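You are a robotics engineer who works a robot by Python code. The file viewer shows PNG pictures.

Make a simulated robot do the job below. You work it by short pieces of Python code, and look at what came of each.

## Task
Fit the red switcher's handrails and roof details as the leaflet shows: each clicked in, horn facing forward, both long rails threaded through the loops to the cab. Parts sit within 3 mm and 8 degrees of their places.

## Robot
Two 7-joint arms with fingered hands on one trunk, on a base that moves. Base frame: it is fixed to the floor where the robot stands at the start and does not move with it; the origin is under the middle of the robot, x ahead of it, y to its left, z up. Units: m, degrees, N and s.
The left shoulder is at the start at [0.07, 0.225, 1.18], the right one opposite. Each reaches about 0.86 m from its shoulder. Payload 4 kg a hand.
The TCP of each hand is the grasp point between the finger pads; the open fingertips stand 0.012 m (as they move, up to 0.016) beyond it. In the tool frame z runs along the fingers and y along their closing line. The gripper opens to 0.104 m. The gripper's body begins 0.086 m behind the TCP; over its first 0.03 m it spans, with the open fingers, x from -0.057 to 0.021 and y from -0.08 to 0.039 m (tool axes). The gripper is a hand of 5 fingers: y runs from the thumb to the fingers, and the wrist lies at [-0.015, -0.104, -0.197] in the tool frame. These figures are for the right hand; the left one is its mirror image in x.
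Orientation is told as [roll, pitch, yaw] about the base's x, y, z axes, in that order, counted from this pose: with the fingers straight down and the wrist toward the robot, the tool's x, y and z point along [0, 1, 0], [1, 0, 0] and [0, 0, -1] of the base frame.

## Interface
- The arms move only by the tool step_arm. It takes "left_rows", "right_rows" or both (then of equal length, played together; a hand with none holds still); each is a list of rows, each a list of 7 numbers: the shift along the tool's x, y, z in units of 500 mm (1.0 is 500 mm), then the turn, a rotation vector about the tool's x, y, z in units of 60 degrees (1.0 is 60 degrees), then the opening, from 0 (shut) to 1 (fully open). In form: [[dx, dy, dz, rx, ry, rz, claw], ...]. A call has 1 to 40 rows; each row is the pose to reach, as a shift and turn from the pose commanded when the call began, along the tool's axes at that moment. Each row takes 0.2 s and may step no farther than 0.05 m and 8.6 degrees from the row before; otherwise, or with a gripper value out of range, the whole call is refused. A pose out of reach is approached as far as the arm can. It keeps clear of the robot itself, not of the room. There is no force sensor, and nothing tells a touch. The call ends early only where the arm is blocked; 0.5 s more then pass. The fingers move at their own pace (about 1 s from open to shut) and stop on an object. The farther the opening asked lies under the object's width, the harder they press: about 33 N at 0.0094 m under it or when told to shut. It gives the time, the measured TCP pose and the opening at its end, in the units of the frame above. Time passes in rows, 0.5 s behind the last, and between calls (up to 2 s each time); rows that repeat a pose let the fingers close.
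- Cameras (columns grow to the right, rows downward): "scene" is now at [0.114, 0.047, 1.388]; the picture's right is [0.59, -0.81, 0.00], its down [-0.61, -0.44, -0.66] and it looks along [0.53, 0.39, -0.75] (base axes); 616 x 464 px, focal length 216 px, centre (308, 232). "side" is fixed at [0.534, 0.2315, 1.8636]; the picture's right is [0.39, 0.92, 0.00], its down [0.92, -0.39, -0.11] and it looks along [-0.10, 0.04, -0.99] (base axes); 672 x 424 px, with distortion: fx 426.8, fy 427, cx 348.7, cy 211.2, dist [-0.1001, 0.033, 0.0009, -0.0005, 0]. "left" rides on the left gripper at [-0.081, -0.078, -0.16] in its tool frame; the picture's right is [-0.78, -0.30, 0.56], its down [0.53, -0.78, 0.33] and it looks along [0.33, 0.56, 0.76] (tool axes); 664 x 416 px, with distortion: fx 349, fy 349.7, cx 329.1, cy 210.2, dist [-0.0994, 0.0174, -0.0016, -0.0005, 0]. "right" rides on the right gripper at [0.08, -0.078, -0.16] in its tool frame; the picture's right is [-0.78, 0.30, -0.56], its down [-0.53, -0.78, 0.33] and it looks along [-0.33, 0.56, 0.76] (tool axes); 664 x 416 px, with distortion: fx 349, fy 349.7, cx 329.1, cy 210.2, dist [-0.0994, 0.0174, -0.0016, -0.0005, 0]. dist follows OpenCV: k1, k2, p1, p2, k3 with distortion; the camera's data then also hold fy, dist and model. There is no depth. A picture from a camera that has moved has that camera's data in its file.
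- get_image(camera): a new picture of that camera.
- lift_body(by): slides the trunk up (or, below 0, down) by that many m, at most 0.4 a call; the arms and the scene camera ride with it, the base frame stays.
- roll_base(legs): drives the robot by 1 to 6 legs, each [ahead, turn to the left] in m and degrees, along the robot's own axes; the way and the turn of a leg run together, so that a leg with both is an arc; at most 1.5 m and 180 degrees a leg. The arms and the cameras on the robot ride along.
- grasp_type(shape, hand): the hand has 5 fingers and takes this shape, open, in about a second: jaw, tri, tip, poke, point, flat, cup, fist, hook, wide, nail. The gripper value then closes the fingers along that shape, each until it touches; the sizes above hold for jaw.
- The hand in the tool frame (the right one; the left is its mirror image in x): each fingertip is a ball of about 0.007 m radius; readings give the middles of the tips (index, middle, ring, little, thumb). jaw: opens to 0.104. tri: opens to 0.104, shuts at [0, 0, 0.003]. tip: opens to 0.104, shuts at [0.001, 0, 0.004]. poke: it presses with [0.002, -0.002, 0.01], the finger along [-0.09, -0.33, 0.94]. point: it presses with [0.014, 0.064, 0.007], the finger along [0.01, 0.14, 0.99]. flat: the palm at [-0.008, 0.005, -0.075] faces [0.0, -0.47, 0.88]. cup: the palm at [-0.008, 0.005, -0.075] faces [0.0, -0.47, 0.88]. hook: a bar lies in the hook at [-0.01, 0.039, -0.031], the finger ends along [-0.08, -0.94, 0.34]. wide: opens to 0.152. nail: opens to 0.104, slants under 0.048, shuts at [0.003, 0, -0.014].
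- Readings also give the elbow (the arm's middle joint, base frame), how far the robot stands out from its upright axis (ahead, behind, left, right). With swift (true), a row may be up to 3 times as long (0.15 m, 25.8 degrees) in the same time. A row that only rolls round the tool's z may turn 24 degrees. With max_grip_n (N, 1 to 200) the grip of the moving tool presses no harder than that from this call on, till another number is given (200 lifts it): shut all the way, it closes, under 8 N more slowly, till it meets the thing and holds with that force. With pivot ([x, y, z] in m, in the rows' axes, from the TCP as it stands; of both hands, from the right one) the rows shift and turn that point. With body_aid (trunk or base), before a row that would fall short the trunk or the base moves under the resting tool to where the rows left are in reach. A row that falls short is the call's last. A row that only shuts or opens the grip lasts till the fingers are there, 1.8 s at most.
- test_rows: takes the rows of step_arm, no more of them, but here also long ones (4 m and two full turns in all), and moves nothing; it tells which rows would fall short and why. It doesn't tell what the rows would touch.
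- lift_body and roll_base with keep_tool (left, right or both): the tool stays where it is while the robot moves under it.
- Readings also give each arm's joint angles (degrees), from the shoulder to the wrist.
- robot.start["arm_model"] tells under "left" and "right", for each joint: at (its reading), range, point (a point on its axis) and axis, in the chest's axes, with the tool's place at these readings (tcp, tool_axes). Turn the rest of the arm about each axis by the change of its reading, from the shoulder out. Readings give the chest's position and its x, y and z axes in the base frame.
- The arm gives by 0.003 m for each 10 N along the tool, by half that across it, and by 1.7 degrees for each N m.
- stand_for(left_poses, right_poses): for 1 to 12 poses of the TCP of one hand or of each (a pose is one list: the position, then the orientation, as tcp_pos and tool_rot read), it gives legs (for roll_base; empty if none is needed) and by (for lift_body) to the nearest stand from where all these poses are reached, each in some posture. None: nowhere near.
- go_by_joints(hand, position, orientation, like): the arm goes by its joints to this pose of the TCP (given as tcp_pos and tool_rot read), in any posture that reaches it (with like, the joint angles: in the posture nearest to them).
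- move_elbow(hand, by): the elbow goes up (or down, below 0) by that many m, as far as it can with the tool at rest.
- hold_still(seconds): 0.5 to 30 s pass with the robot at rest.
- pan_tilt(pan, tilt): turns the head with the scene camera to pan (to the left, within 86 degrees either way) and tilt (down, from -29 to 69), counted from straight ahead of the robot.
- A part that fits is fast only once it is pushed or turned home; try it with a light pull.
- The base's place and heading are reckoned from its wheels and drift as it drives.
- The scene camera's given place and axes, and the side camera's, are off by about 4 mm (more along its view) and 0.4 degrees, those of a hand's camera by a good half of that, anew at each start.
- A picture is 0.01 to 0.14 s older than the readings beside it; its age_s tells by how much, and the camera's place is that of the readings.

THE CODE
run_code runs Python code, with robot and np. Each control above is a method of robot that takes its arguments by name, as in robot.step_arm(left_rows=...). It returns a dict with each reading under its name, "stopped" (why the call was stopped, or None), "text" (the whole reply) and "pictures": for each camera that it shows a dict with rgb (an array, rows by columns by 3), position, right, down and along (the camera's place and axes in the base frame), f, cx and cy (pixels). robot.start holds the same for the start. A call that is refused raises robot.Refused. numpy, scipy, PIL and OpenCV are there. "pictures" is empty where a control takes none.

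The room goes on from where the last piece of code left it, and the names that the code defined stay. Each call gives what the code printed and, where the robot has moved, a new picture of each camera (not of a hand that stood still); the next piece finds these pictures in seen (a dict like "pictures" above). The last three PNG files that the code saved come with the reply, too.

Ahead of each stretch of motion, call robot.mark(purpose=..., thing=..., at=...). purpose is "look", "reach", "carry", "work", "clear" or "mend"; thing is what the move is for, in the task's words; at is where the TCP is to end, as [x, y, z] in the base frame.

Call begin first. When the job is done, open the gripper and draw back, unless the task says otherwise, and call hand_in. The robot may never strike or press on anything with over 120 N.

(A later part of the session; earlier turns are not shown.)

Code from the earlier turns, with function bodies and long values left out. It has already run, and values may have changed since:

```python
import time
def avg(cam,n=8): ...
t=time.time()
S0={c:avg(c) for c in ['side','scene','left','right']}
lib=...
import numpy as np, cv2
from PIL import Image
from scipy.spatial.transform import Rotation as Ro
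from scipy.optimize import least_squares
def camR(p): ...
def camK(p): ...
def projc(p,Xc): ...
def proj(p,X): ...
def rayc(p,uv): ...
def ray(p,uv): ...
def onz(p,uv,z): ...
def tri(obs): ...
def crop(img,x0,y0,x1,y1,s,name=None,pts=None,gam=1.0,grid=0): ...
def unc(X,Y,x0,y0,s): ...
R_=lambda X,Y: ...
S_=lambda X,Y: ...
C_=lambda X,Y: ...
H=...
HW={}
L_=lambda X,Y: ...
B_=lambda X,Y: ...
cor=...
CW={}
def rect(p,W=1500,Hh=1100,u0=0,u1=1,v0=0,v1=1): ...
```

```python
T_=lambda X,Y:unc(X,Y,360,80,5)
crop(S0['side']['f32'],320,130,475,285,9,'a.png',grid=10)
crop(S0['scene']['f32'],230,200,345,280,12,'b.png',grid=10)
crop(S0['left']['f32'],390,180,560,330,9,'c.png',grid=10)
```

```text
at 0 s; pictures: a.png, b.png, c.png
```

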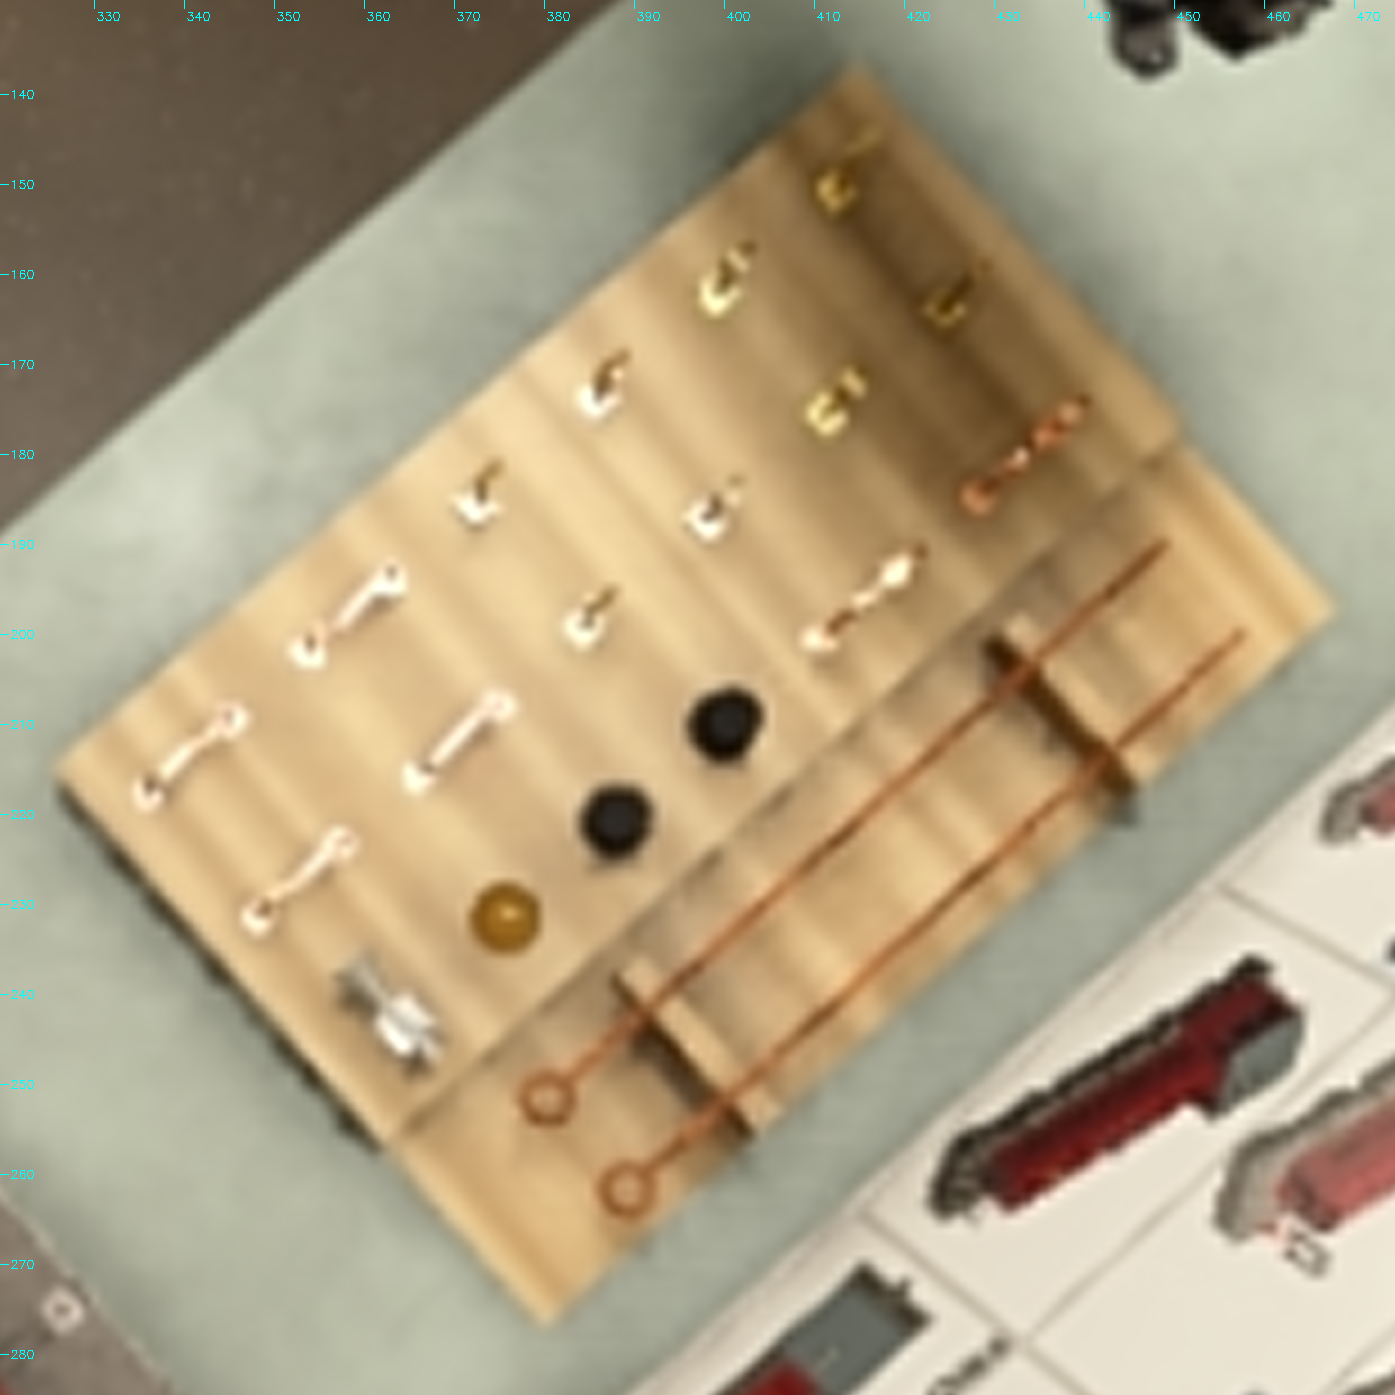

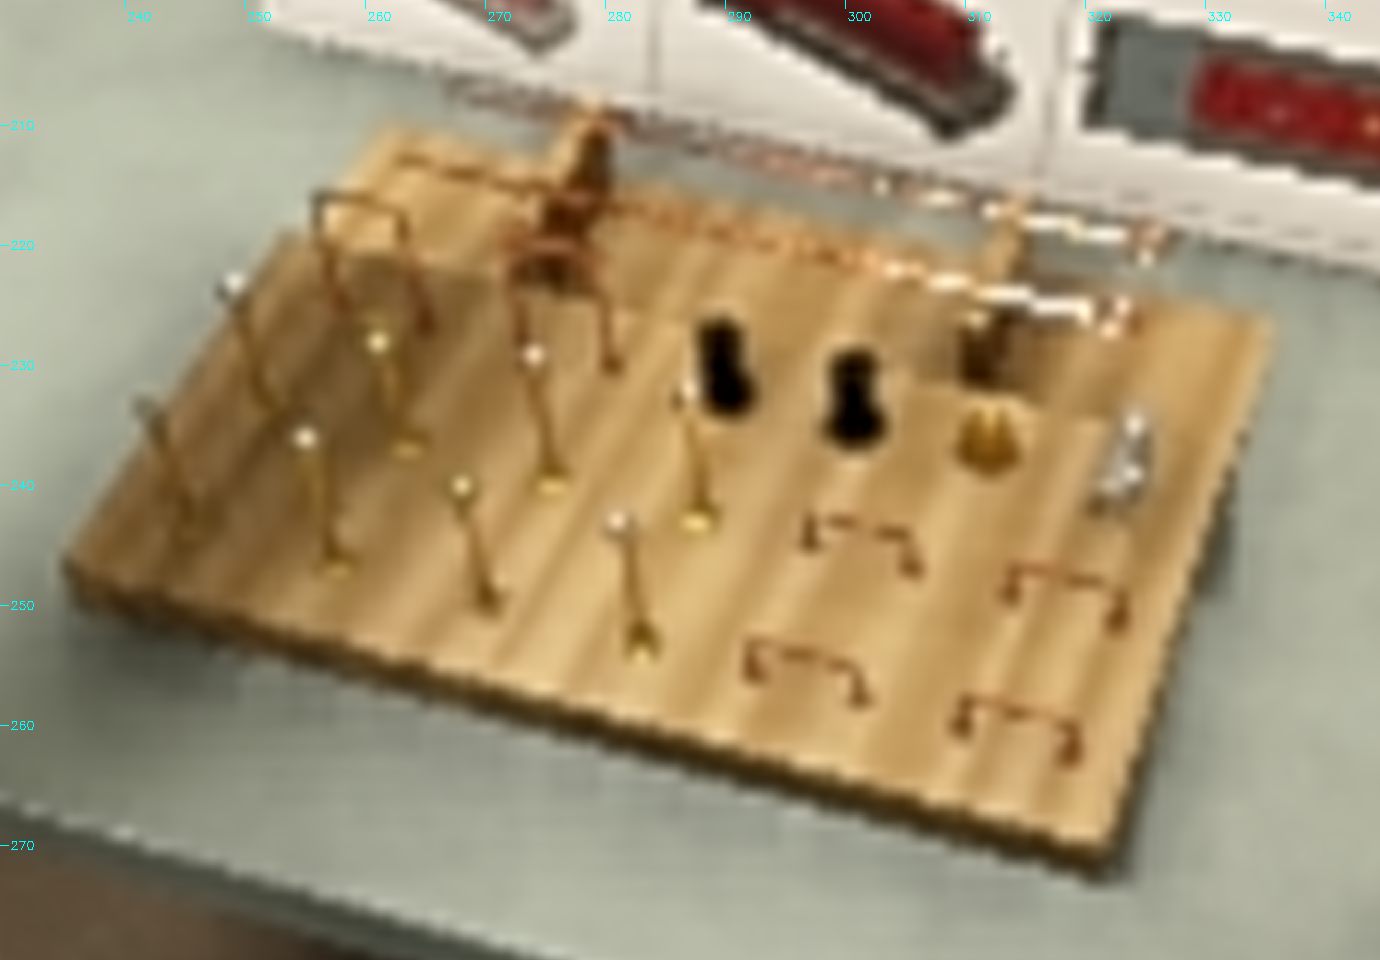

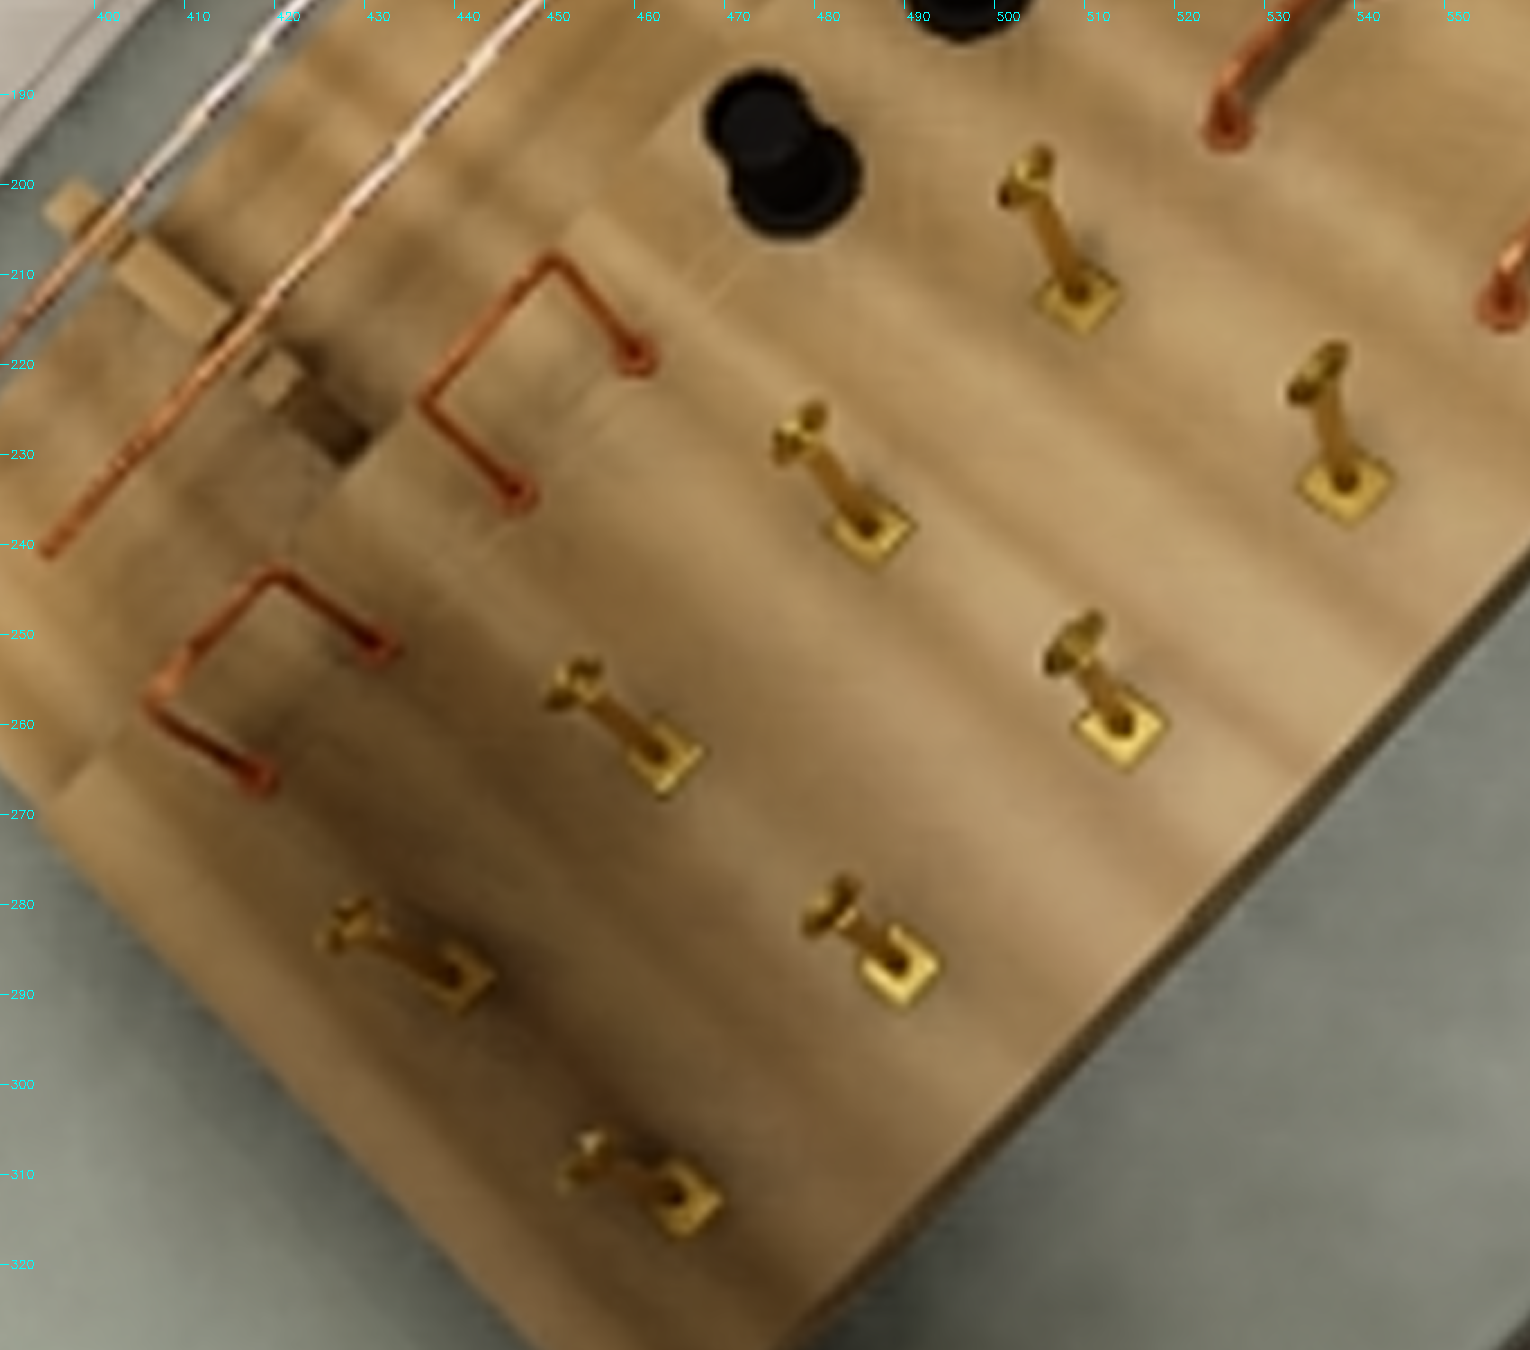

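```python
a_=lambda X,Y:unc(X,Y,320,130,9); b_=lambda X,Y:unc(X,Y,230,200,12); c_=lambda X,Y:unc(X,Y,390,180,9)
TP={ # side, scene, left, right
'sA1':(a_(478,505),b_(643,650),c_(1346,485),None),
'sA2':(a_(597,397),b_(488,607),c_(1121,725),None),
'sA3':(a_(717,293),b_(338,565),c_(899,965),None),
'sA4':(a_(835,190),b_(190,528),c_(680,1197),None),
'sB1':(a_(584,625),b_(699,521),c_(1080,296),None),
'sB2':(a_(707,520),b_(552,483),c_(869,530),None),
'sB3':(a_(825,413),b_(409,446),c_(661,757),None),
'sB4':(a_(944,305),b_(268,412),c_(454,976),None),
'sA1t':(a_(492,475),b_(620,525),c_(1318,374),None),
'sA2t':(a_(617,366),b_(463,490),c_(1075,645),None),
'sA3t':(a_(740,258),b_(306,442),c_(832,907),None),
'sB1t':(a_(604,603),b_(686,399),c_(1027,178),None),
'sB2t':(a_(729,494),b_(534,359),c_(799,434),None),
'sB3t':(a_(852,384),b_(378,346),c_(573,686),None),
'e1a':(a_(818,638),b_(613,368),c_(636,356),None),
'e1b':(a_(897,570),None,c_(515,493),None),
'e1at':(a_(838,620),b_(592,250),c_(553,260),None),
'e1bt':(a_(921,550),b_(508,243),c_(426,403),None),
'e2a':(a_(977,497),b_(428,325),c_(376,644),None),
'e2at':(None,b_(402,213),c_(278,574),None),
'e2bt':(a_(1083,403),b_(318,195),c_(150,707),None),
'g1a':(a_(149,793),b_(1072,760),T_(1226,396),R_(160,768)),
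'g1b':(a_(232,718),b_(960,732),T_(1143,489),R_(47,738)),
'g2a':(a_(258,916),b_(1118,625),T_(1056,310),R_(211,640)),
'g2b':(a_(341,843),b_(1010,596),T_(981,400),R_(104,610)),
'g3a':(a_(309,651),b_(862,703),T_(1067,575),None),
'g3b':(a_(390,579),b_(753,676),T_(985,668),None),
'g4a':(a_(416,778),b_(913,570),T_(906,482),None),
'g4b':(a_(498,706),b_(810,545),T_(832,569),None),
'bell':(a_(506,918),b_(988,450),T_(784,372),R_(88,470)),
'st1':(a_(616,822),b_(855,420),T_(687,486),None),
'st2':(a_(723,725),b_(727,395),T_(591,596),None),
'st1t':(a_(618,820),b_(852,362),T_(673,452),None),
'st2t':(a_(729,719),b_(720,332),T_(571,568),None),
'ring1':(a_(548,1098),b_(1115,315),T_(708,200),R_(223,364)),
'ring2':(a_(627,1190),b_(1148,240),T_(615,154),R_(259,291)),
'tip1':(a_(1168,543),b_(395,158),T_(176,806),None),
'tip2':(a_(1244,632),b_(445,90),T_(106,741),None),
'trayFR':(a_(55,770),b_(1110,850),T_(1354,400),R_(190,850)),
'trayFL':(a_(858,62),b_(62,565),T_(520,1312),None),
'trayBR':(a_(548,1326),b_(1275,322),T_(686,100),R_(392,366)),
'trayBL':(a_(1336,606),b_(385,130),T_(56,826),None),
'hornback':(a_(425,1050),b_(1135,420),T_(838,220),R_(238,462)),
'hornfront':(a_(355,985),b_(1115,495),T_(940,270),R_(203,540)),
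}
th=np.radians(18.75); U=np.array([np.cos(th),np.sin(th),0]); V=np.array([-np.sin(th),np.cos(th),0])
O=np.mean([HW[k] for k in ['E1','E2','E3','E4']],0)*[1,1,0]
loc=lambda X:np.array([(X-O)@U,(X-O)@V,X[2]])
TW={}
for k,v in TP.items():
    obs=[(S0[c],uv) for c,uv in zip(['side','scene','left','right'],v) if uv is not None]
    X,res=tri(obs); TW[k]=X; print(k,np.round(X,4),(loc(X)*1000).round(1),np.abs(res).max())
for k in HW: print(k,(loc(HW[k])*1000).round(1))
for k in CW: print(k,(loc(CW[k])*1000).round(1))
print(O)
```

```text
sA1 [0.394  0.3563 0.8184] [ 31.5 283.5 818.4] 2.89
sA2 [0.3794 0.3989 0.8202] [ 31.3 328.5 820.2] 3.24
sA3 [0.365  0.4416 0.8207] [ 31.5 373.7 820.7] 3.06
sA4 [0.3504 0.4844 0.8203] [ 31.4 418.8 820.3] 3.0
sB1 [0.436  0.3704 0.8215] [ 75.9 283.4 821.5] 3.15
sB2 [0.4222 0.4135 0.8206] [ 76.6 328.6 820.6] 2.96
sB3 [0.4076 0.4557 0.8213] [ 76.4 373.3 821.3] 3.16
sB4 [0.393  0.4983 0.8217] [ 76.2 418.4 821.7] 3.32
sA1t [0.3942 0.3569 0.8711] [ 31.9 284.1 871.1] 2.24
sA2t [0.3801 0.3993 0.8686] [ 32.2 328.7 868.6] 2.47
sA3t [0.3659 0.4414 0.8712] [ 32.3 373.2 871.2] 2.42
sB1t [0.4369 0.371  0.8711] [ 76.8 283.6 871.1] 2.56
sB2t [0.423  0.4133 0.8711] [ 77.3 328.1 871.1] 2.61
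sB3t [0.4081 0.4569 0.8636] [ 77.3 374.3 863.6] 3.6
e1a [0.4645 0.4282 0.8219] [121.3 329.  821.9] 3.14
e1b [0.4531 0.4559 0.8297] [119.5 358.9 829.7] 1.52
e1at [0.4642 0.4279 0.8701] [121.  328.8 870.1] 3.19
e1bt [0.4564 0.4548 0.8652] [122.2 356.7 865.2] 3.24
e2a [0.4455 0.4851 0.8211] [121.7 388.9 821.1] 3.22
e2at [0.4527 0.4911 0.8559] [130.5 392.3 855.9] 1.17
e2bt [0.437  0.5107 0.8672] [121.9 415.9 867.2] 3.33
g1a [0.4308 0.2429 0.823 ] [ 29.9 164.3 823. ] 3.96
g1b [0.421  0.2716 0.8234] [ 29.9 194.7 823.4] 4.07
g2a [0.4736 0.2575 0.8238] [ 75.1 164.4 823.8] 3.86
g2b [0.4637 0.286  0.8243] [ 75.  194.5 824.3] 3.99
g3a [0.4139 0.297  0.8212] [ 31.3 221.  821.2] 3.15
g3b [0.404  0.3256 0.8209] [ 31.1 251.3 820.9] 3.18
g4a [0.457  0.3116 0.8216] [ 76.8 221.  821.6] 3.36
g4b [0.4473 0.3398 0.8216] [ 76.7 250.8 821.6] 2.97
bell [0.4997 0.3192 0.8273] [119.7 214.4 827.3] 3.97
st1 [0.489  0.3565 0.8241] [121.6 253.2 824.1] 2.74
st2 [0.4763 0.394  0.8224] [121.5 292.8 822.4] 2.95
st1t [0.4892 0.3559 0.8478] [121.5 252.6 847.8] 2.78
st2t [0.4761 0.3939 0.8477] [121.4 292.7 847.7] 3.0
ring1 [0.5481 0.3089 0.8464] [162.2 189.1 846.4] 3.31
ring2 [0.5788 0.3188 0.8464] [194.4 188.7 846.4] 3.62
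tip1 [0.4777 0.5221 0.8446] [164.1 413.6 844.6] 2.23
tip2 [0.5082 0.5316 0.8449] [196.  412.8 844.9] 2.74
trayFR [0.4148 0.2214 0.82  ] [  7.9 149.1 820. ] 4.23
trayFL [0.3197 0.504  0.8204] [  8.6 447.3 820.4] 2.29
trayBR [0.6057 0.2868 0.8092] [209.6 149.7 809.2] 3.15
trayBL [0.5112 0.5695 0.8064] [211.  447.8 806.4] 3.06
hornback [0.524  0.2854 0.8396] [131.8 174.6 839.6] 3.42
hornfront [0.4983 0.2754 0.8366] [104.3 173.5 836.6] 5.56
L1 [ 57.9  58.1 885.5]
L2 [117.3  58.3 885.6]
L3 [177.1  58.4 884.8]
L4 [237.   58.1 884.1]
R1 [ 58.  -57.3 881.2]
R2 [118.1 -57.3 880.7]
R3 [178.1 -57.1 880.8]
R4 [238.3 -57.2 880.2]
E1 [-1.000e-01  4.470e+01  8.852e+02]
E2 [1.000e-01 1.670e+01 8.851e+02]
E3 [-1.000e-01 -1.660e+01  8.856e+02]
E4 [ 1.000e-01 -4.470e+01  8.851e+02]
G1a [ 39.8  14.9 957.9]
G1b [ 39.8 -14.7 958.2]
B [ 7.190e+01 -1.000e-01  9.582e+02]
G2a [103.4  14.8 958. ]
G2b [103.5 -14.9 957.8]
S1 [ 1.396e+02 -2.000e-01  9.573e+02]
S2 [ 1.772e+02 -2.000e-01  9.580e+02]
G3a [213.3  14.7 957.6]
G3b [213.1 -15.1 957.8]
G4a [247.1  14.7 957.4]
G4b [247.3 -15.3 957.4]
H [ 2.953e+02 -5.000e-01  9.922e+02]
TL [ 391.8  509.2 1068.1]
TR [ 388.    88.3 1069.9]
BR [240.3  92.1 809.3]
BL [243.7 509.1 806.5]
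[0.45529965 0.07768424 0.        ]
at 0 s; pictures: none, as the robot has not moved
```

```python
lib2=r'''
R0=np.array([[0,1,0],[1,0,0],[0,0,-1.]]).T
def rpy2R(r): return Ro.from_euler('xyz',r,degrees=True).as_matrix()@R0
def R2rpy(R): return Ro.from_matrix(R@R0.T).as_euler('xyz',degrees=True)
def rv(v): return Ro.from_rotvec(np.radians(np.array(v,float))).as_matrix()
def fk(hand,q,pts=False):
    m=AM[hand]; R=np.eye(3); t=np.zeros(3); P=[]
    for i in range(7):
        a=np.array(m['axis'][i]); a=a/np.linalg.norm(a); p=np.array(m['point'][i])
        P.append(R@p+t)
        Ri=Ro.from_rotvec(a*np.radians(q[i]-m['at'][i])).as_matrix()
        t=t+R@(p-Ri@p); R=R@Ri
    out=(R@np.array(m['tcp'])+t, R@np.array(m['tool_axes']).T)
    return out+(np.array(P),) if pts else out
def ik(hand,p,R,q0,w=1e-4):
    rg=np.array(AM[hand]['range'],float); q0=np.clip(np.array(q0,float),rg[:,0]+1,rg[:,1]-1)
    mid=rg.mean(1); hw=(rg[:,1]-rg[:,0])/2
    def f(q):
        pp,RR=fk(hand,q); return np.r_[(pp-p),0.2*Ro.from_matrix(RR@R.T).as_rotvec(),w*30*((q-mid)/hw)**3]
    s=least_squares(f,q0,bounds=(rg[:,0],rg[:,1]),x_scale=30)
    return s.x,np.linalg.norm(s.fun[:6]),np.min(np.minimum(s.x-rg[:,0],rg[:,1]-s.x))
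'''
AM=robot.start['arm_model']; open('lib2.py','w').write(lib2); exec(lib2)
W=lambda u,v,z: O+U*u/1000+V*v/1000+np.array([0,0,z/1000])
Rz=lambda a: rv([0,0,a])
def Rt(yaw=0,ty=0,tx=0): return rpy2R([0,0,18.75+yaw])@rv([0,ty,0])@rv([tx,0,0])
def chk(hand,poses,head=0,bxy=(0,0),cz=1.181):
    q=robot.start[hand+'_joint angles']
    for n,(p,R) in poses.items():
        pc=Rz(-head)@(p-np.array([bxy[0],bxy[1],cz])); Rc=Rz(-head)@R
        qq,e,mg=ik(hand,pc,Rc,q); print(' ',hand,n,qq.round(0),'err %.4f margin %.0f'%(e,mg))
for head in (0,19):
  print('heading',head)
  for ty in (0,):
    chk('left',{'A1':(W(31,283,870),Rt(0,ty)),'B4':(W(76,418,870),Rt(0,ty)),'R1':(W(58,-58,935),Rt(0,ty)),'R4':(W(238,-58,935),Rt(0,ty)),'L4':(W(238,58,935),Rt(0,ty)),'horn':(W(295,0,1005),Rt()),'rail':(W(195,210,846),Rt()),'railR0':(W(-190,-58,935),Rt(-90)),'railR1':(W(40,-58,935),Rt(-90)),'railL0':(W(-190,58,935),Rt(-90)),'railL1':(W(40,58,935),Rt(-90))},head)
    chk('right',{'A1':(W(31,283,870),Rt(0,ty)),'B2':(W(76,328,870),Rt(0,ty)),'R1':(W(58,-58,935),Rt(0,ty)),'R4':(W(238,-58,935),Rt(0,ty)),'L4':(W(238,58,935),Rt(0,ty)),'horn':(W(295,0,1005),Rt())},head)
```

```text
heading 0
  left A1 [ 18.  88. -45. 137.  30. -65.  84.] err 0.0001 margin 7
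  left B4 [ 30. 105. -63. 120.  41. -33.  72.] err 0.0000 margin 24
  left R1 [  95.   20. -105.  107.   55.  -88.  110.] err 0.0000 margin 27
  left R4 [ 83.  18. -86.  70.  47. -77.  75.] err 0.0000 margin 38
  left L4 [ 81.  38. -84.  87.  48. -76.  72.] err 0.0000 margin 39
  left horn [-66. 147.  55.  84.  73. -48.  79.] err 0.0580 margin 0
  left rail [ 53.  60. -67. 102.  37. -67.  67.] err 0.0000 margin 42
  left railR0 [ 74.  28. -88. 139.  53. -68.  42.] err 0.0001 margin 5
  left railR1 [ 70.  36. -72. 102.  81. -62. -10.] err 0.0000 margin 42
  left railL0 [ 59.  51. -71. 144.  71. -67.  16.] err 0.0381 margin 0
  left railL1 [ 63.  55. -66. 113.  89. -62. -20.] err 0.0000 margin 31
  right A1 [  62.  -23.  -90.   75. -154.   76.  -99.] err 0.0523 margin 0
  right B2 [  63.  -23.  -90.   70. -155.   64. -100.] err 0.0919 margin 0
  right R1 [  94.   17. -104.  103. -126.   66. -101.] err 0.0000 margin 38
  right R4 [  88.   -5.  -99.   46. -109.   53. -138.] err 0.0001 margin 18
  right L4 [  85.  -23.  -91.   30. -118.   56. -137.] err 0.0029 margin 0
  right horn [  91.  -23.  -90.   17. -105.   53. -153.] err 0.0221 margin 0
heading 19
  left A1 [ 57.  58. -75. 125.  34. -74.  70.] err 0.0000 margin 19
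  left B4 [ 46.  70. -58. 110.  48. -57.  45.] err 0.0000 margin 34
  left R1 [ 89.  -3. -98.  89.  52. -85.  96.] err 0.0000 margin 20
  left R4 [ 83. -17. -84.  34.  49. -66.  57.] err 0.0001 margin 6
  left L4 [ 81.   6. -83.  62.  48. -71.  60.] err 0.0000 margin 29
  left horn [-66. 147.  60.  97.  60. -31.  86.] err 0.1936 margin 0
  left rail [ 63.  31. -73.  84.  37. -67.  56.] err 0.0000 margin 48
  left railR0 [ 75.  10. -89. 125.  62. -63.  26.] err 0.0000 margin 19
  left railR1 [ 75.   9. -78.  82.  87. -63. -22.] err 0.0000 margin 32
  left railL0 [ 70.  33. -83. 140.  66. -64.  16.] err 0.0001 margin 4
  left railL1 [ 71.  27. -73.  94.  91. -66. -29.] err 0.0000 margin 49
  right A1 [  84.  -18. -105.   74. -129.   80.  -79.] err 0.0001 margin 5
  right B2 [  72.  -23.  -90.   56. -144.   79.  -96.] err 0.0107 margin 0
  right R1 [  92.   44. -101.  121. -132.   75.  -95.] err 0.0000 margin 23
  right R4 [  91.   28. -101.   77. -119.   58. -120.] err 0.0000 margin 45
  right L4 [  92.   11. -103.   67. -118.   61. -113.] err 0.0000 margin 34
  right horn [  96.   12.  -99.   52. -107.   61. -132.] err 0.0000 margin 35
at 0 s; pictures: none, as the robot has not moved
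```

```python
def toolpose(r,hand): return np.array(r[hand+'_tcp_pos']), rpy2R(r[hand+'_tool_rot'])
CAMT={}
for h in ('left','right'):
    p,R=toolpose(robot.start,h); c=robot.start['pictures'][h]
    CAMT[h]=(R.T@(c['position']-p), camR(c)@R); print(h,CAMT[h][0].round(4),CAMT[h][1].round(4))
def vcam(h,p,R):
    c={k:v for k,v in robot.start['pictures'][h].items() if k!='rgb'}
    c['position']=p+R@CAMT[h][0]; M=CAMT[h][1]@R.T; c['right'],c['down'],c['along']=M; return c
poly=np.array([(330,180),(360,160),(410,150),(440,150),(520,195),(620,290),(664,285),(664,416),(470,416),(440,350),(390,350),(330,385),(270,410),(262,375),(300,345),(330,320),(370,265),(420,245),(400,230),(350,220)],np.int32)
mask=np.ones((416,664),np.uint8); cv2.fillPoly(mask,[poly],0); mask[[0,-1],:]=0; mask[:,[0,-1]]=0
sd=cv2.distanceTransform(mask,cv2.DIST_L2,5)-cv2.distanceTransform(1-mask,cv2.DIST_L2,5)
tg=np.array([W(*x) for x in [(58,-58,885),(238,-58,885),(58,-58,950),(238,-58,950),(0,-45,885),(0,45,885),(0,45,940),(40,0,985),(247,0,985),(295,0,1015),(275,-58,935)]])
hp=np.array([[x,y,z] for x in(-.058,.024) for y in(-.068,.074) for z in(-.06,.011)]+[[.11,-.078,-.16],[.08,-.05,-.14],[-.015,-.104,-.197]])
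def score(x,verb=False):
    p=W(*x[:3]); R=Rt()@rv(x[3:]); c=vcam('right',p,R)
    Xc=(tg-c['position'])@camR(c).T
    if Xc[:,2].min()<.05 or (np.hypot(Xc[:,0],Xc[:,1])/Xc[:,2]).max()>1.4: return 1e4
    uv=proj(c,tg); uc=np.clip(uv,0,[663,415]); d=sd[uc[:,1].astype(int),uc[:,0].astype(int)]-np.linalg.norm(uv-uc,axis=1)
    P=np.array([loc(p+R@h)*1000 for h in hp]); cl=loc(c['position'])*1000
    s=np.linalg.norm(Xc,axis=1).mean()*1000+5*np.maximum(0,15-d).sum()+5*np.maximum(0,P[:,1]+195).sum()+5*np.maximum(0,850-P[:,2]).sum()+2*max(0,cl[2]-1090)+2*max(0,1020-cl[2])
    if verb: print(x.round(0),'cam',cl.round(0),'s',round(s),'dmin',d.min().round(0))
    return s
from scipy.optimize import minimize
rng=np.random.default_rng(0); sol=[]
for i in range(60):
    x0=np.r_[rng.uniform(0,200),-260,rng.uniform(900,1050),rng.uniform(-50,10),rng.uniform(-20,60),rng.uniform(-90,20)]
    if score(x0)>9e3: continue
    s=minimize(score,x0,method='Nelder-Mead',options=dict(maxfev=900,initial_simplex=x0+np.r_[np.zeros((1,6)),np.diag([40,40,40,15,15,15])]))
    sol.append((s.fun,s.x))
sol.sort(key=lambda a:a[0])
for f,x in sol[:14]:
    score(x,True); q,e,mg=ik('right',W(*x[:3])-[0,0,1.181],Rt()@rv(x[3:]),robot.start['right_joint angles']); print('    ',q.round(0),round(e,4),round(mg))
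```

```text
left [-0.0796 -0.0788 -0.1604] [[-0.7758 -0.2958  0.5573]
 [ 0.535  -0.7768  0.3323]
 [ 0.3346  0.556   0.7609]]
right [ 0.0793 -0.0794 -0.161 ] [[-0.7772  0.2952 -0.5556]
 [-0.5339 -0.7768  0.3341]
 [-0.333   0.5563  0.7613]]
[ 110. -216.  926.   15.   62.    9.] cam [  76. -322. 1088.] s 363 dmin 15.0
     [  53.   29.  -44.   63.  -79.   66. -158.] 0.0001 14
[  75. -217.  920.    6.   60.    3.] cam [  12. -316. 1077.] s 369 dmin 15.0
     [  41.   33.  -35.   77.  -83.   61. -164.] 0.0001 8
[  74. -216.  916.    6.   61.    3.] cam [  10. -318. 1071.] s 369 dmin 15.0
     [  40.   32.  -33.   77.  -83.   61. -164.] 0.0001 8
[  81. -218.  911.    4.   62.    1.] cam [  14. -326. 1061.] s 371 dmin 15.0
     [  40.   29.  -29.   72.  -83.   64. -171.] 0.0001 1
[  94. -216.  908.   -1.   69.    2.] cam [  10. -336. 1040.] s 373 dmin 15.0
     [  87.   36. -130.   69. -143.  -41.  -54.] 0.0 17
[  93. -215.  921.  -11.   66.   -7.] cam [ -15. -329. 1039.] s 376 dmin 15.0
     [  85.   39. -125.   71. -141.  -42.  -70.] 0.0 22
[ 108. -220.  939.   -4.   62.   -6.] cam [  18. -329. 1074.] s 377 dmin 15.0
     [  93.   34. -132.   67. -146.  -43.  -57.] 0.0 15
[  50. -217.  917.  -10.   57.   -5.] cam [ -56. -310. 1052.] s 383 dmin 15.0
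     [  92.   46. -130.   87. -141.  -30.  -76.] 0.0001 17
[  43. -219.  918.  -12.   55.   -7.] cam [ -69. -307. 1053.] s 386 dmin 15.0
     [  92.   48. -129.   89. -140.  -28.  -81.] 0.0001 18
[  95. -254.  911.  -15.   34.  -38.] cam [ -24. -338. 1043.] s 388 dmin 15.0
     [  95.   32. -137.   61. -154.  -51.  -90.] 0.0 10
[  85. -253.  919.  -15.   31.  -37.] cam [ -38. -328. 1051.] s 389 dmin 15.0
     [  81.   51. -100.   97.  -90.   15. -172.] 0.08 0
[  93. -242.  916.   -5.   50.  -25.] cam [   5. -345. 1057.] s 389 dmin 15.0
     [  92.   30. -136.   56. -153.  -56.  -68.] 0.0 11
[  83. -251.  912.  -15.   34.  -35.] cam [ -38. -332. 1044.] s 389 dmin 15.0
     [  74.   52.  -92.   97.  -90.   18. -172.] 0.0821 0
[ 117. -221.  926.  -11.   73.  -17.] cam [  20. -363. 1021.] s 389 dmin 16.0
     [  78.   27. -124.   45. -143.  -65.  -62.] 0.0 21
at 0 s; pictures: none, as the robot has not moved
```

```python
lib3=r'''
from scipy.spatial.transform import Slerp
from scipy.interpolate import CubicSpline, PchipInterpolator
def mkpath(p0,R0_,g0,wps,v=0.035,w=6.5,nmin=2,blend=0.03,n=None):
    # wps: list of (p,R,g); corners are rounded; eased at both ends; returns list of (p,R,g)
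    P=[np.array(p0)]+[np.array(a[0]) for a in wps]; Rs=[R0_]+[a[1] for a in wps]; G=[g0]+[a[2] for a in wps]
    Q=np.array([np.r_[p,np.degrees(Ro.from_matrix(R0_.T@R).as_rotvec())*v/w,g*0.1] for p,R,g in zip(P,Rs,G)])
    L=np.linalg.norm(np.diff(Q[:,:6],axis=0),axis=1)
    pts=[Q[0]]
    for i in range(1,len(Q)-1):
        b=blend[i-1] if np.ndim(blend) else blend
        b0=min(b,L[i-1]*.5); b1=min(b,L[i]*.5)
        A=Q[i]+(Q[i-1]-Q[i])*b0/max(L[i-1],1e-9); B=Q[i]+(Q[i+1]-Q[i])*b1/max(L[i],1e-9)
        for t in np.linspace(0,1,12): pts.append((1-t)**2*A+2*t*(1-t)*Q[i]+t*t*B)
    pts.append(Q[-1]); pts=np.array(pts)
    s=np.r_[0,np.cumsum(np.linalg.norm(np.diff(pts[:,:6],axis=0),axis=1)+1e-7)]
    if n is None: n=max(nmin,int(np.ceil(s[-1]/v*1.35)))
    t=np.linspace(0,1,401); a=.25; sp=np.clip(np.minimum(t,1-t)/a,0,1); sp=sp*sp*(3-2*sp)*.9+.1; c=np.r_[0,np.cumsum((sp[1:]+sp[:-1])/2)]; c/=c[-1]
    ss=np.interp(np.arange(1,n+1)/n,t,c)*s[-1]
    out=[]
    for x in ss:
        q=np.array([np.interp(x,s,pts[:,j]) for j in range(7)])
        out.append((q[:3],R0_@rv(q[3:6]*w/v),float(np.clip(q[6]*10,0,1))))
    return out
def torows(hand,path):
    p0,R0_,g=CMD[hand]
    return [[float(x) for x in np.r_[R0_.T@(p-p0)/0.5,np.degrees(Ro.from_matrix(R0_.T@R).as_rotvec())/60,gg]] for p,R,gg in path]
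LOG=globals().get('LOG',[])
def play(paths,quiet=False,**kw):
    global LAST
    n=max(len(p) for p in paths.values()); paths={h:list(p)+[p[-1]]*(n-len(p)) for h,p in paths.items()}
    for i in range(0,n,40):
        r=robot.step_arm(**{h+'_rows':torows(h,p[i:i+40]) for h,p in paths.items()},**kw)
        for h,p in paths.items(): CMD[h]=p[i:i+40][-1]
        LAST=r
        if r['stopped']: print('STOPPED',r['stopped']); print(r['text'][:600]); break
    for h in paths:
        p,R=toolpose(r,h); e=(loc(p)-loc(CMD[h][0]))*1000; er=np.degrees(Ro.from_matrix(R@CMD[h][1].T).as_rotvec())
        if not quiet: print(h,'t',r['time_s'],'uvz',(loc(p)*1000).round(1),'err',e.round(1),np.array([er@U,er@V,er[2]]).round(2),'w',r[h+'_gripper_width'],'q',np.round(r[h+'_joint angles']).astype(int).tolist())
    LOG.append(({h:CMD[h] for h in CMD},{k:v for k,v in r.items() if k not in('pictures',)}))
    return r
def go(hand,wps,kw={},**k):
    return play({hand:mkpath(*CMD[hand],wps,**k)},**kw)
def mark(purpose,thing,p): robot.mark(purpose=purpose,thing=thing,at=[round(float(x),4) for x in p])
'''
open('lib3.py','w').write(lib3); exec(lib3)
CMD={h:(toolpose(robot.start,h)[0],rpy2R([0,0,0]),1.0) for h in('left','right')}
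pR=mkpath(*CMD['right'],[(W(95,-235,935),Rt()@rv([3,55,0]),1.0)])
pL=mkpath(*CMD['left'],[(W(31,418,945),Rt(),0.25)],n=len(pR))
print(len(pR)); print(robot.test_rows(left_rows=torows('left',pL),right_rows=torows('right',pR))['text'])
mark('reach','first handrail stanchion',W(31,418,945))
r=robot.grasp_type(shape='tip',hand='left'); print(r['text'])
```

```text
19
every row is in reach
left fingertips at the last pose, as now bent (base frame): [[0.407, 0.496, 0.942], [0.402, 0.513, 0.941], [0.398, 0.529, 0.945], [0.39, 0.542, 0.964], [0.294, 0.464, 0.943]]
right fingertips at the last pose, as now bent (base frame): [[0.673, -0.089, 0.936], [0.676, -0.097, 0.922], [0.68, -0.11, 0.91], [0.686, -0.133, 0.909], [0.564, -0.133, 0.937]]
time_s: 0.9
left_tcp_pos: [0.341, 0.4864, 1.135]
left_tool_rot: [0.0, 0.0, 0.0]
left_gripper_width: 0.1035
left_shape: tip
left_fingertips: [[-0.001, 0.0582, 0.0033], [0.0088, -0.004, -0.0422], [0.0246, -0.0081, -0.0498], [0.0365, -0.01, -0.0549], [-0.0006, -0.0589, 0.0022]]
left_joint angles: [64.3, 121.0, -45.6, 119.7, 108.4, -65.2, 6.7]
left_elbow: [-0.063, 0.5166, 1.2601]
right_tcp_pos: [0.3735, 0.0124, 1.1549]
right_tool_rot: [0.0, 0.1, 0.0]
right_gripper_width: 0.1036
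right_shape: jaw
right_fingertips: [[0.0061, 0.0582, 0.0029], [-0.0106, 0.0586, 0.0035], [-0.0283, 0.0592, 0.0008], [-0.0428, 0.0569, -0.0195], [0.0003, -0.0591, 0.0023]]
right_joint angles: [117.4, 16.7, -77.8, 122.3, -92.9, 102.9, -75.7]
right_elbow: [0.3512, -0.2991, 1.3298]
trunk travel left (down, up): [-0.675, 0.265]
robot x, y, heading: [0.0006, 0.0028, -0.0]
stands out: [0.449, 0.27, 0.585, 0.368]
chest position: [-0.0003, 0.0006, 1.181]
chest axes: [[1.0, 0.0, -0.0001], [0.0, 1.0, -0.0002], [0.0001, 0.0002, 1.0]]
head pan, tilt: [36.2, 48.6]
at 1 s; pictures: scene, side
```

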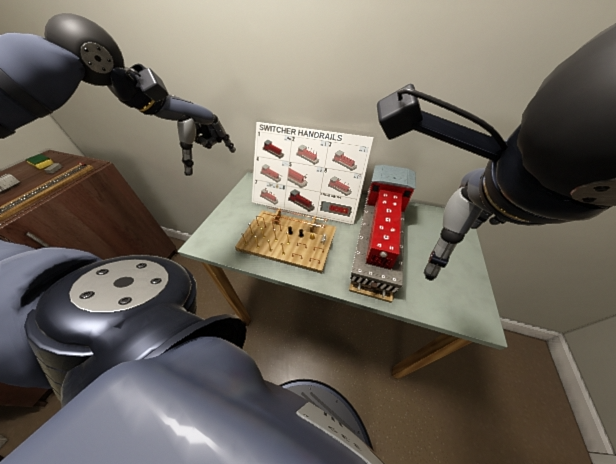

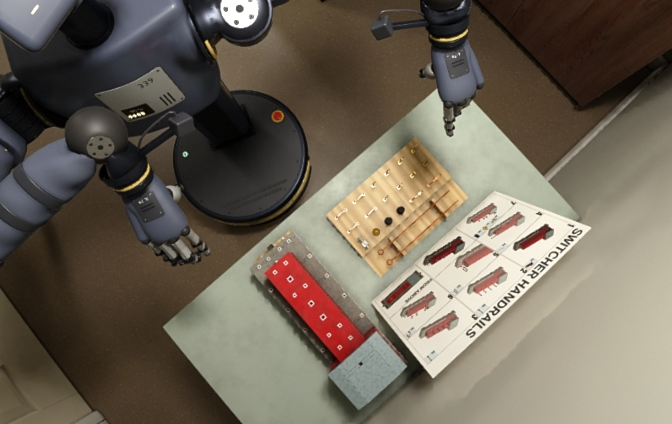

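```python
pL=mkpath(*CMD['left'],[(W(31,418,915),Rt(),0.25)],n=len(pR))
r=play({'left':pL,'right':pR}); print(r['text'])
VIEWS=[]
def snap(cam,n=3,tag=''):
    q=avg(cam,n); q['cam']=cam; q['tag']=tag; q['read']={k:v for k,v in LAST.items() if k!='pictures'}; q['cmd']=dict(CMD); VIEWS.append(q); return q
vl=snap('left',4,'hoverA4'); vr=snap('right',6,'park')
crop(vl['f32'],170,120,470,400,4,'a.png',grid=20)
crop(vr['f32'],0,0,420,416,3,'b.png',grid=20)
```

```text
left t 5.2 uvz [ 31.1 418.1 915.5] err [0.1 0.1 0.5] [-0.1  -0.1  -0.25] w 0.0249 q [58, 114, -83, 130, 50, -39, 59]
right t 5.2 uvz [  95.4 -235.8  934.5] err [ 0.4 -0.8 -0.5] [-0.14 -0.26 -0.08] w 0.1036 q [56, 40, -57, 73, -67, 51, -173]
time_s: 5.2
left_tcp_pos: [0.3504, 0.4836, 0.9155]
left_tool_rot: [-0.1, -0.1, 18.5]
left_gripper_width: 0.0249
left_shape: tip
left_fingertips: [[-0.0001, 0.0204, 0.0037], [0.0101, -0.0044, -0.0465], [0.0251, -0.0066, -0.0549], [0.0368, -0.0085, -0.0615], [-0.0006, -0.0203, 0.0028]]
left_joint angles: [58.2, 113.8, -82.6, 130.4, 50.5, -39.4, 59.2]
left_elbow: [-0.0259, 0.533, 1.2475]
right_tcp_pos: [0.6214, -0.1149, 0.9345]
right_tool_rot: [54.9, 2.3, 20.0]
right_gripper_width: 0.1036
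right_shape: jaw
right_fingertips: [[0.0061, 0.0582, 0.0029], [-0.0106, 0.0586, 0.0035], [-0.0283, 0.0592, 0.0008], [-0.0428, 0.0569, -0.0195], [0.0003, -0.0591, 0.0023]]
right_joint angles: [56.1, 39.9, -56.7, 72.6, -66.6, 51.3, -172.7]
right_elbow: [0.2942, -0.4249, 1.0449]
left joints allow a turn about the tool's z of: [20.0, -120.0]
right joints allow a turn about the tool's z of: [120.0, 0.0]
trunk travel left (down, up): [-0.675, 0.265]
robot x, y, heading: [0.0006, 0.0028, -0.0]
stands out: [0.707, 0.27, 0.597, 0.501]
chest position: [-0.0002, 0.0005, 1.1822]
chest axes: [[1.0, 0.0, -0.0001], [0.0, 1.0, 0.0], [0.0001, 0.0, 1.0]]
head pan, tilt: [36.2, 48.6]
at 5 s; pictures: scene, right, left, side, a.png, b.png
```

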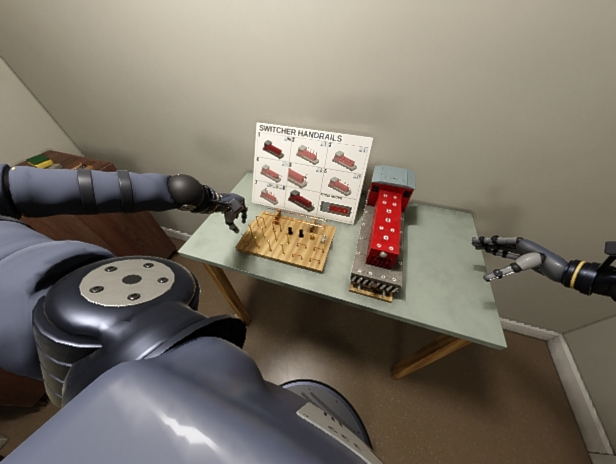

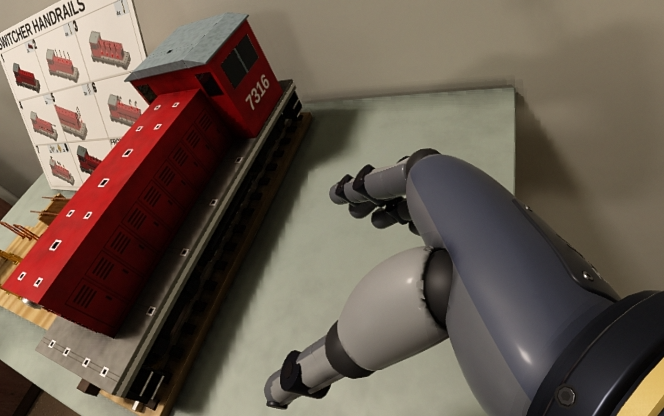

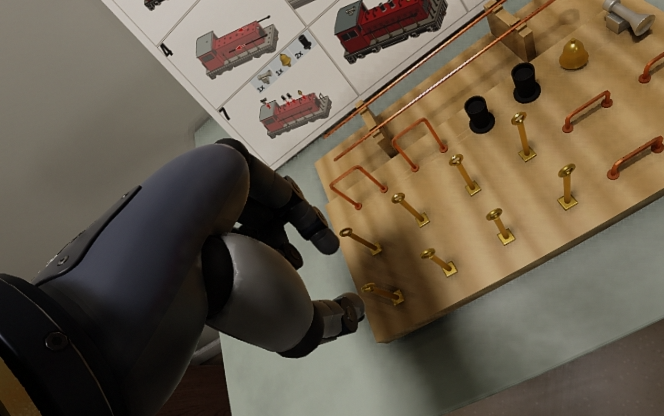

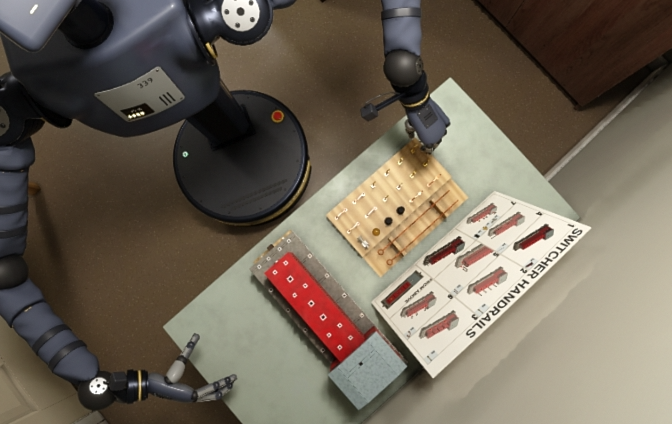

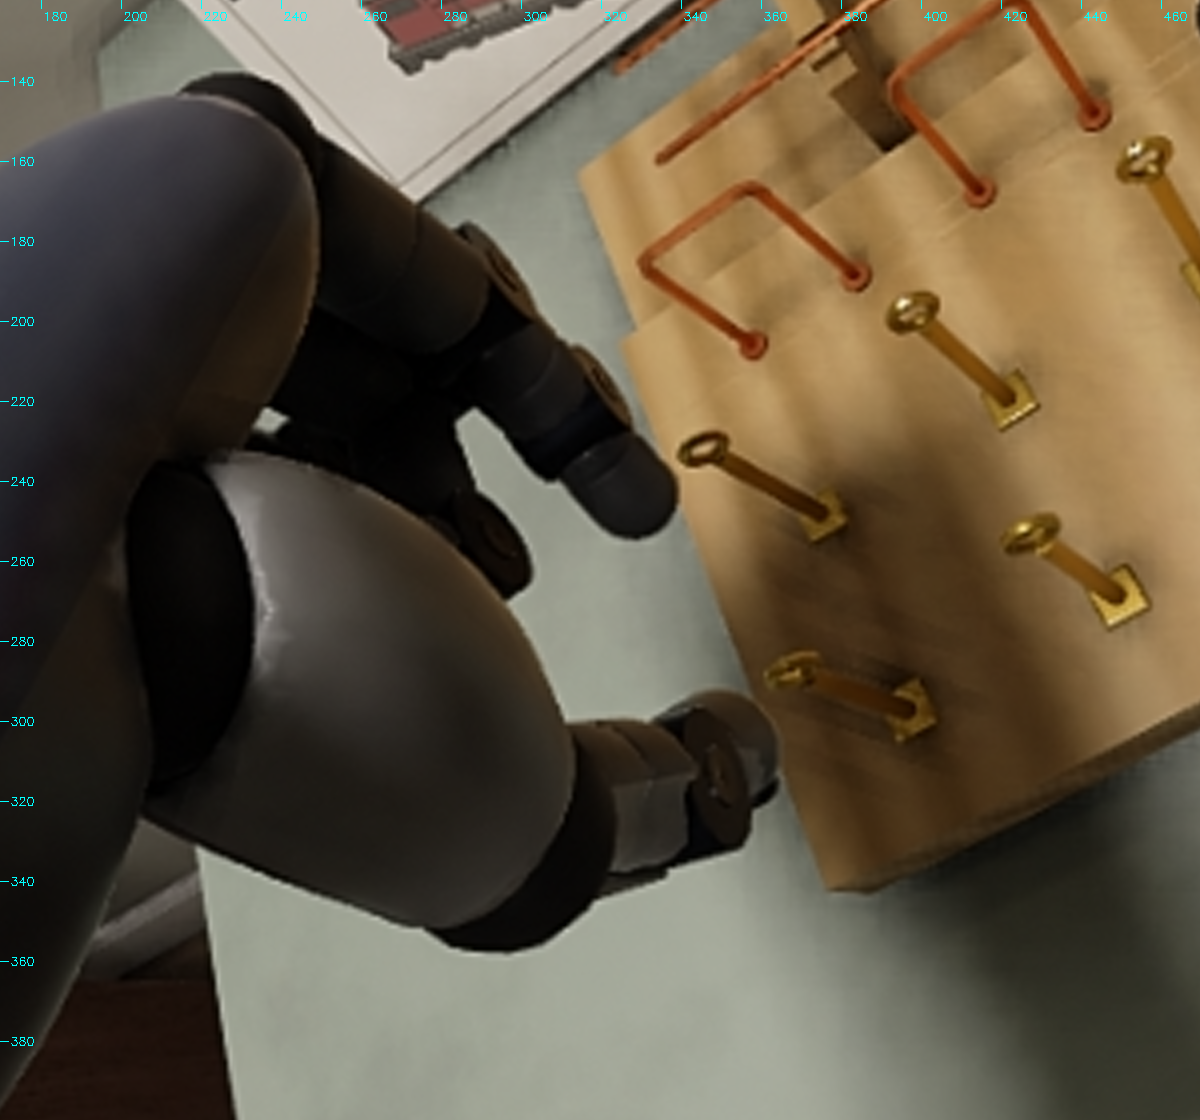

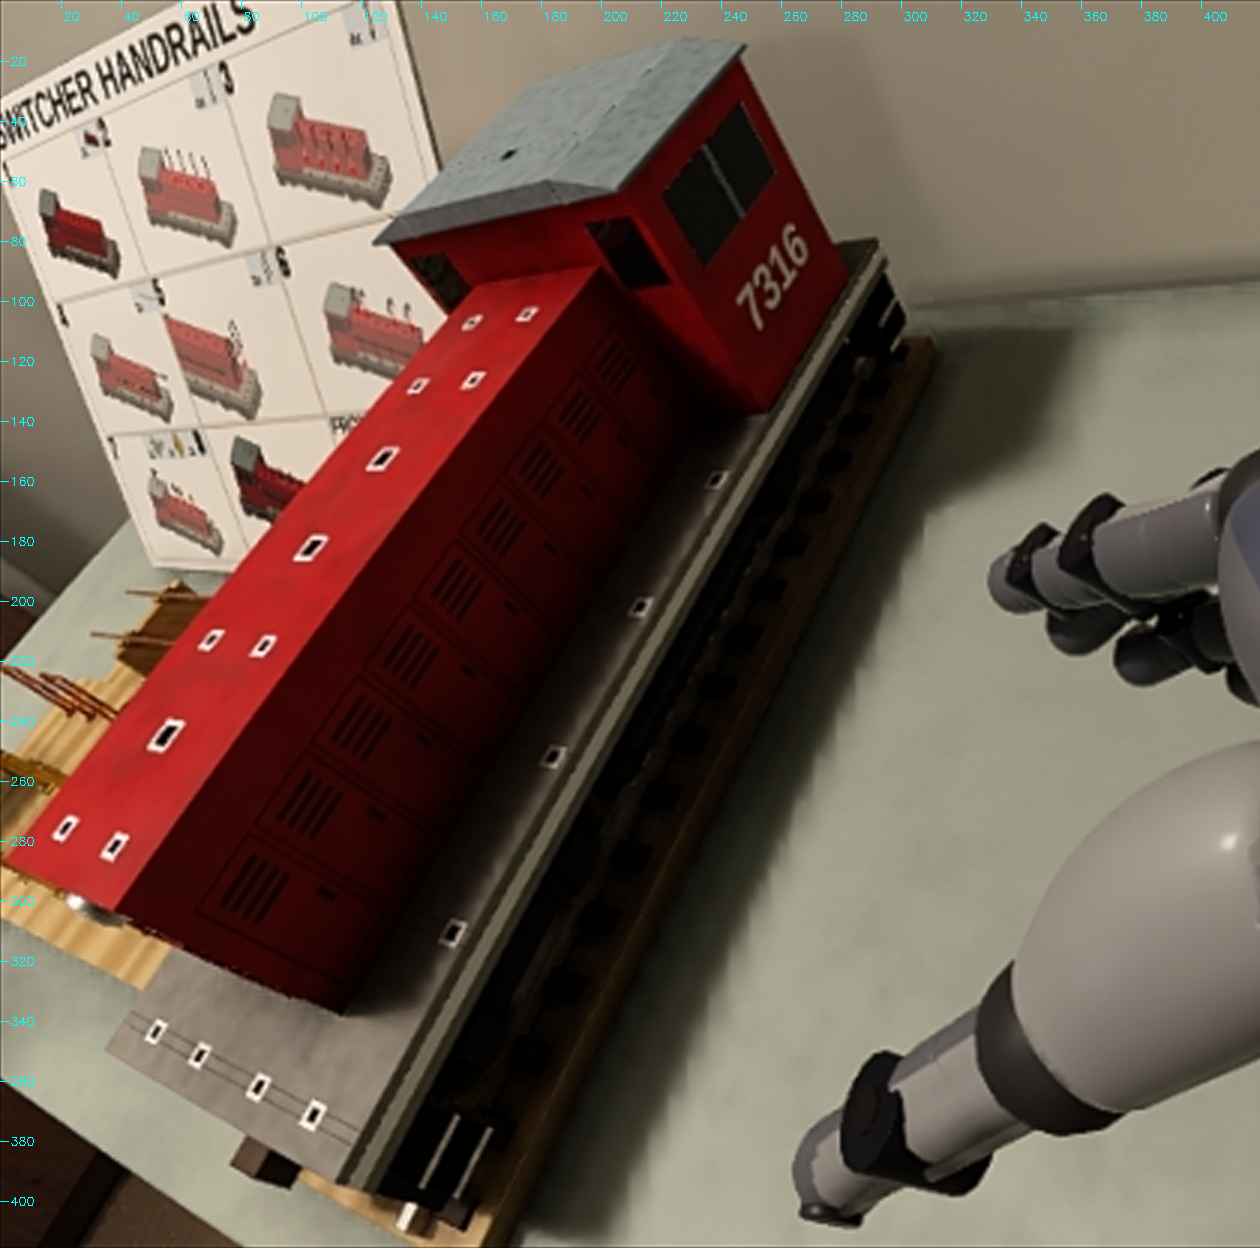

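```python
for v in (vl,vr):
    h=v['cam']; p,R=toolpose(v['read'],h); print(h,(R.T@(v['position']-p)*1000).round(2),np.degrees(Ro.from_matrix((camR(v)@R).T@CAMT[h][1]).as_rotvec()).round(3))
    print({k:x for k,x in v.items() if k in('position','right','down','along')})
    p2=LAST['pictures'][h]; print(p2['position'],p2['right'])
p,R=toolpose(vl['read'],'left')
ft=np.array(vl['read']['left_fingertips'])
uv=proj(vl,p+ft@R.T); print(uv)
names=['sA1','sA2','sA3','sA4','sB1','sB2','sB3','sB4','e1a','e2a','g3a','g3b','g4a','g4b','sA1t','sA2t','sA3t','sB1t','sB2t','tip1','tip2']
pp=proj(vl,[TW[k] for k in names])
crop(vl['f32'],300,210,480,330,8,'a.png',pts=np.r_[uv,pp],gam=.7,grid=10)
crop(vl['f32'],430,60,664,260,6,'b.png',pts=np.r_[uv,pp],gam=.8,grid=10)
crop(vl['f32'],180,0,480,150,5,'c.png',gam=.9)
```

```text
left [ -79.28  -76.87 -160.9 ] [ 0.047 -0.048  0.014]
{'position': array([0.3023, 0.3842, 1.0764]), 'right': array([-0.0337, -0.8307, -0.5556]), 'down': array([-0.9058,  0.2603, -0.3345]), 'along': array([ 0.4225,  0.492 , -0.7612])}
Traceback (most recent call last):
  File "code11", line 5, in <module>
    p2=LAST['pictures'][h]; print(p2['position'],p2['right'])
       ~~~~~~~~~~~~~~~~^^^
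KeyError: 'left'
at 5 s; pictures: none, as the robot has not moved
```

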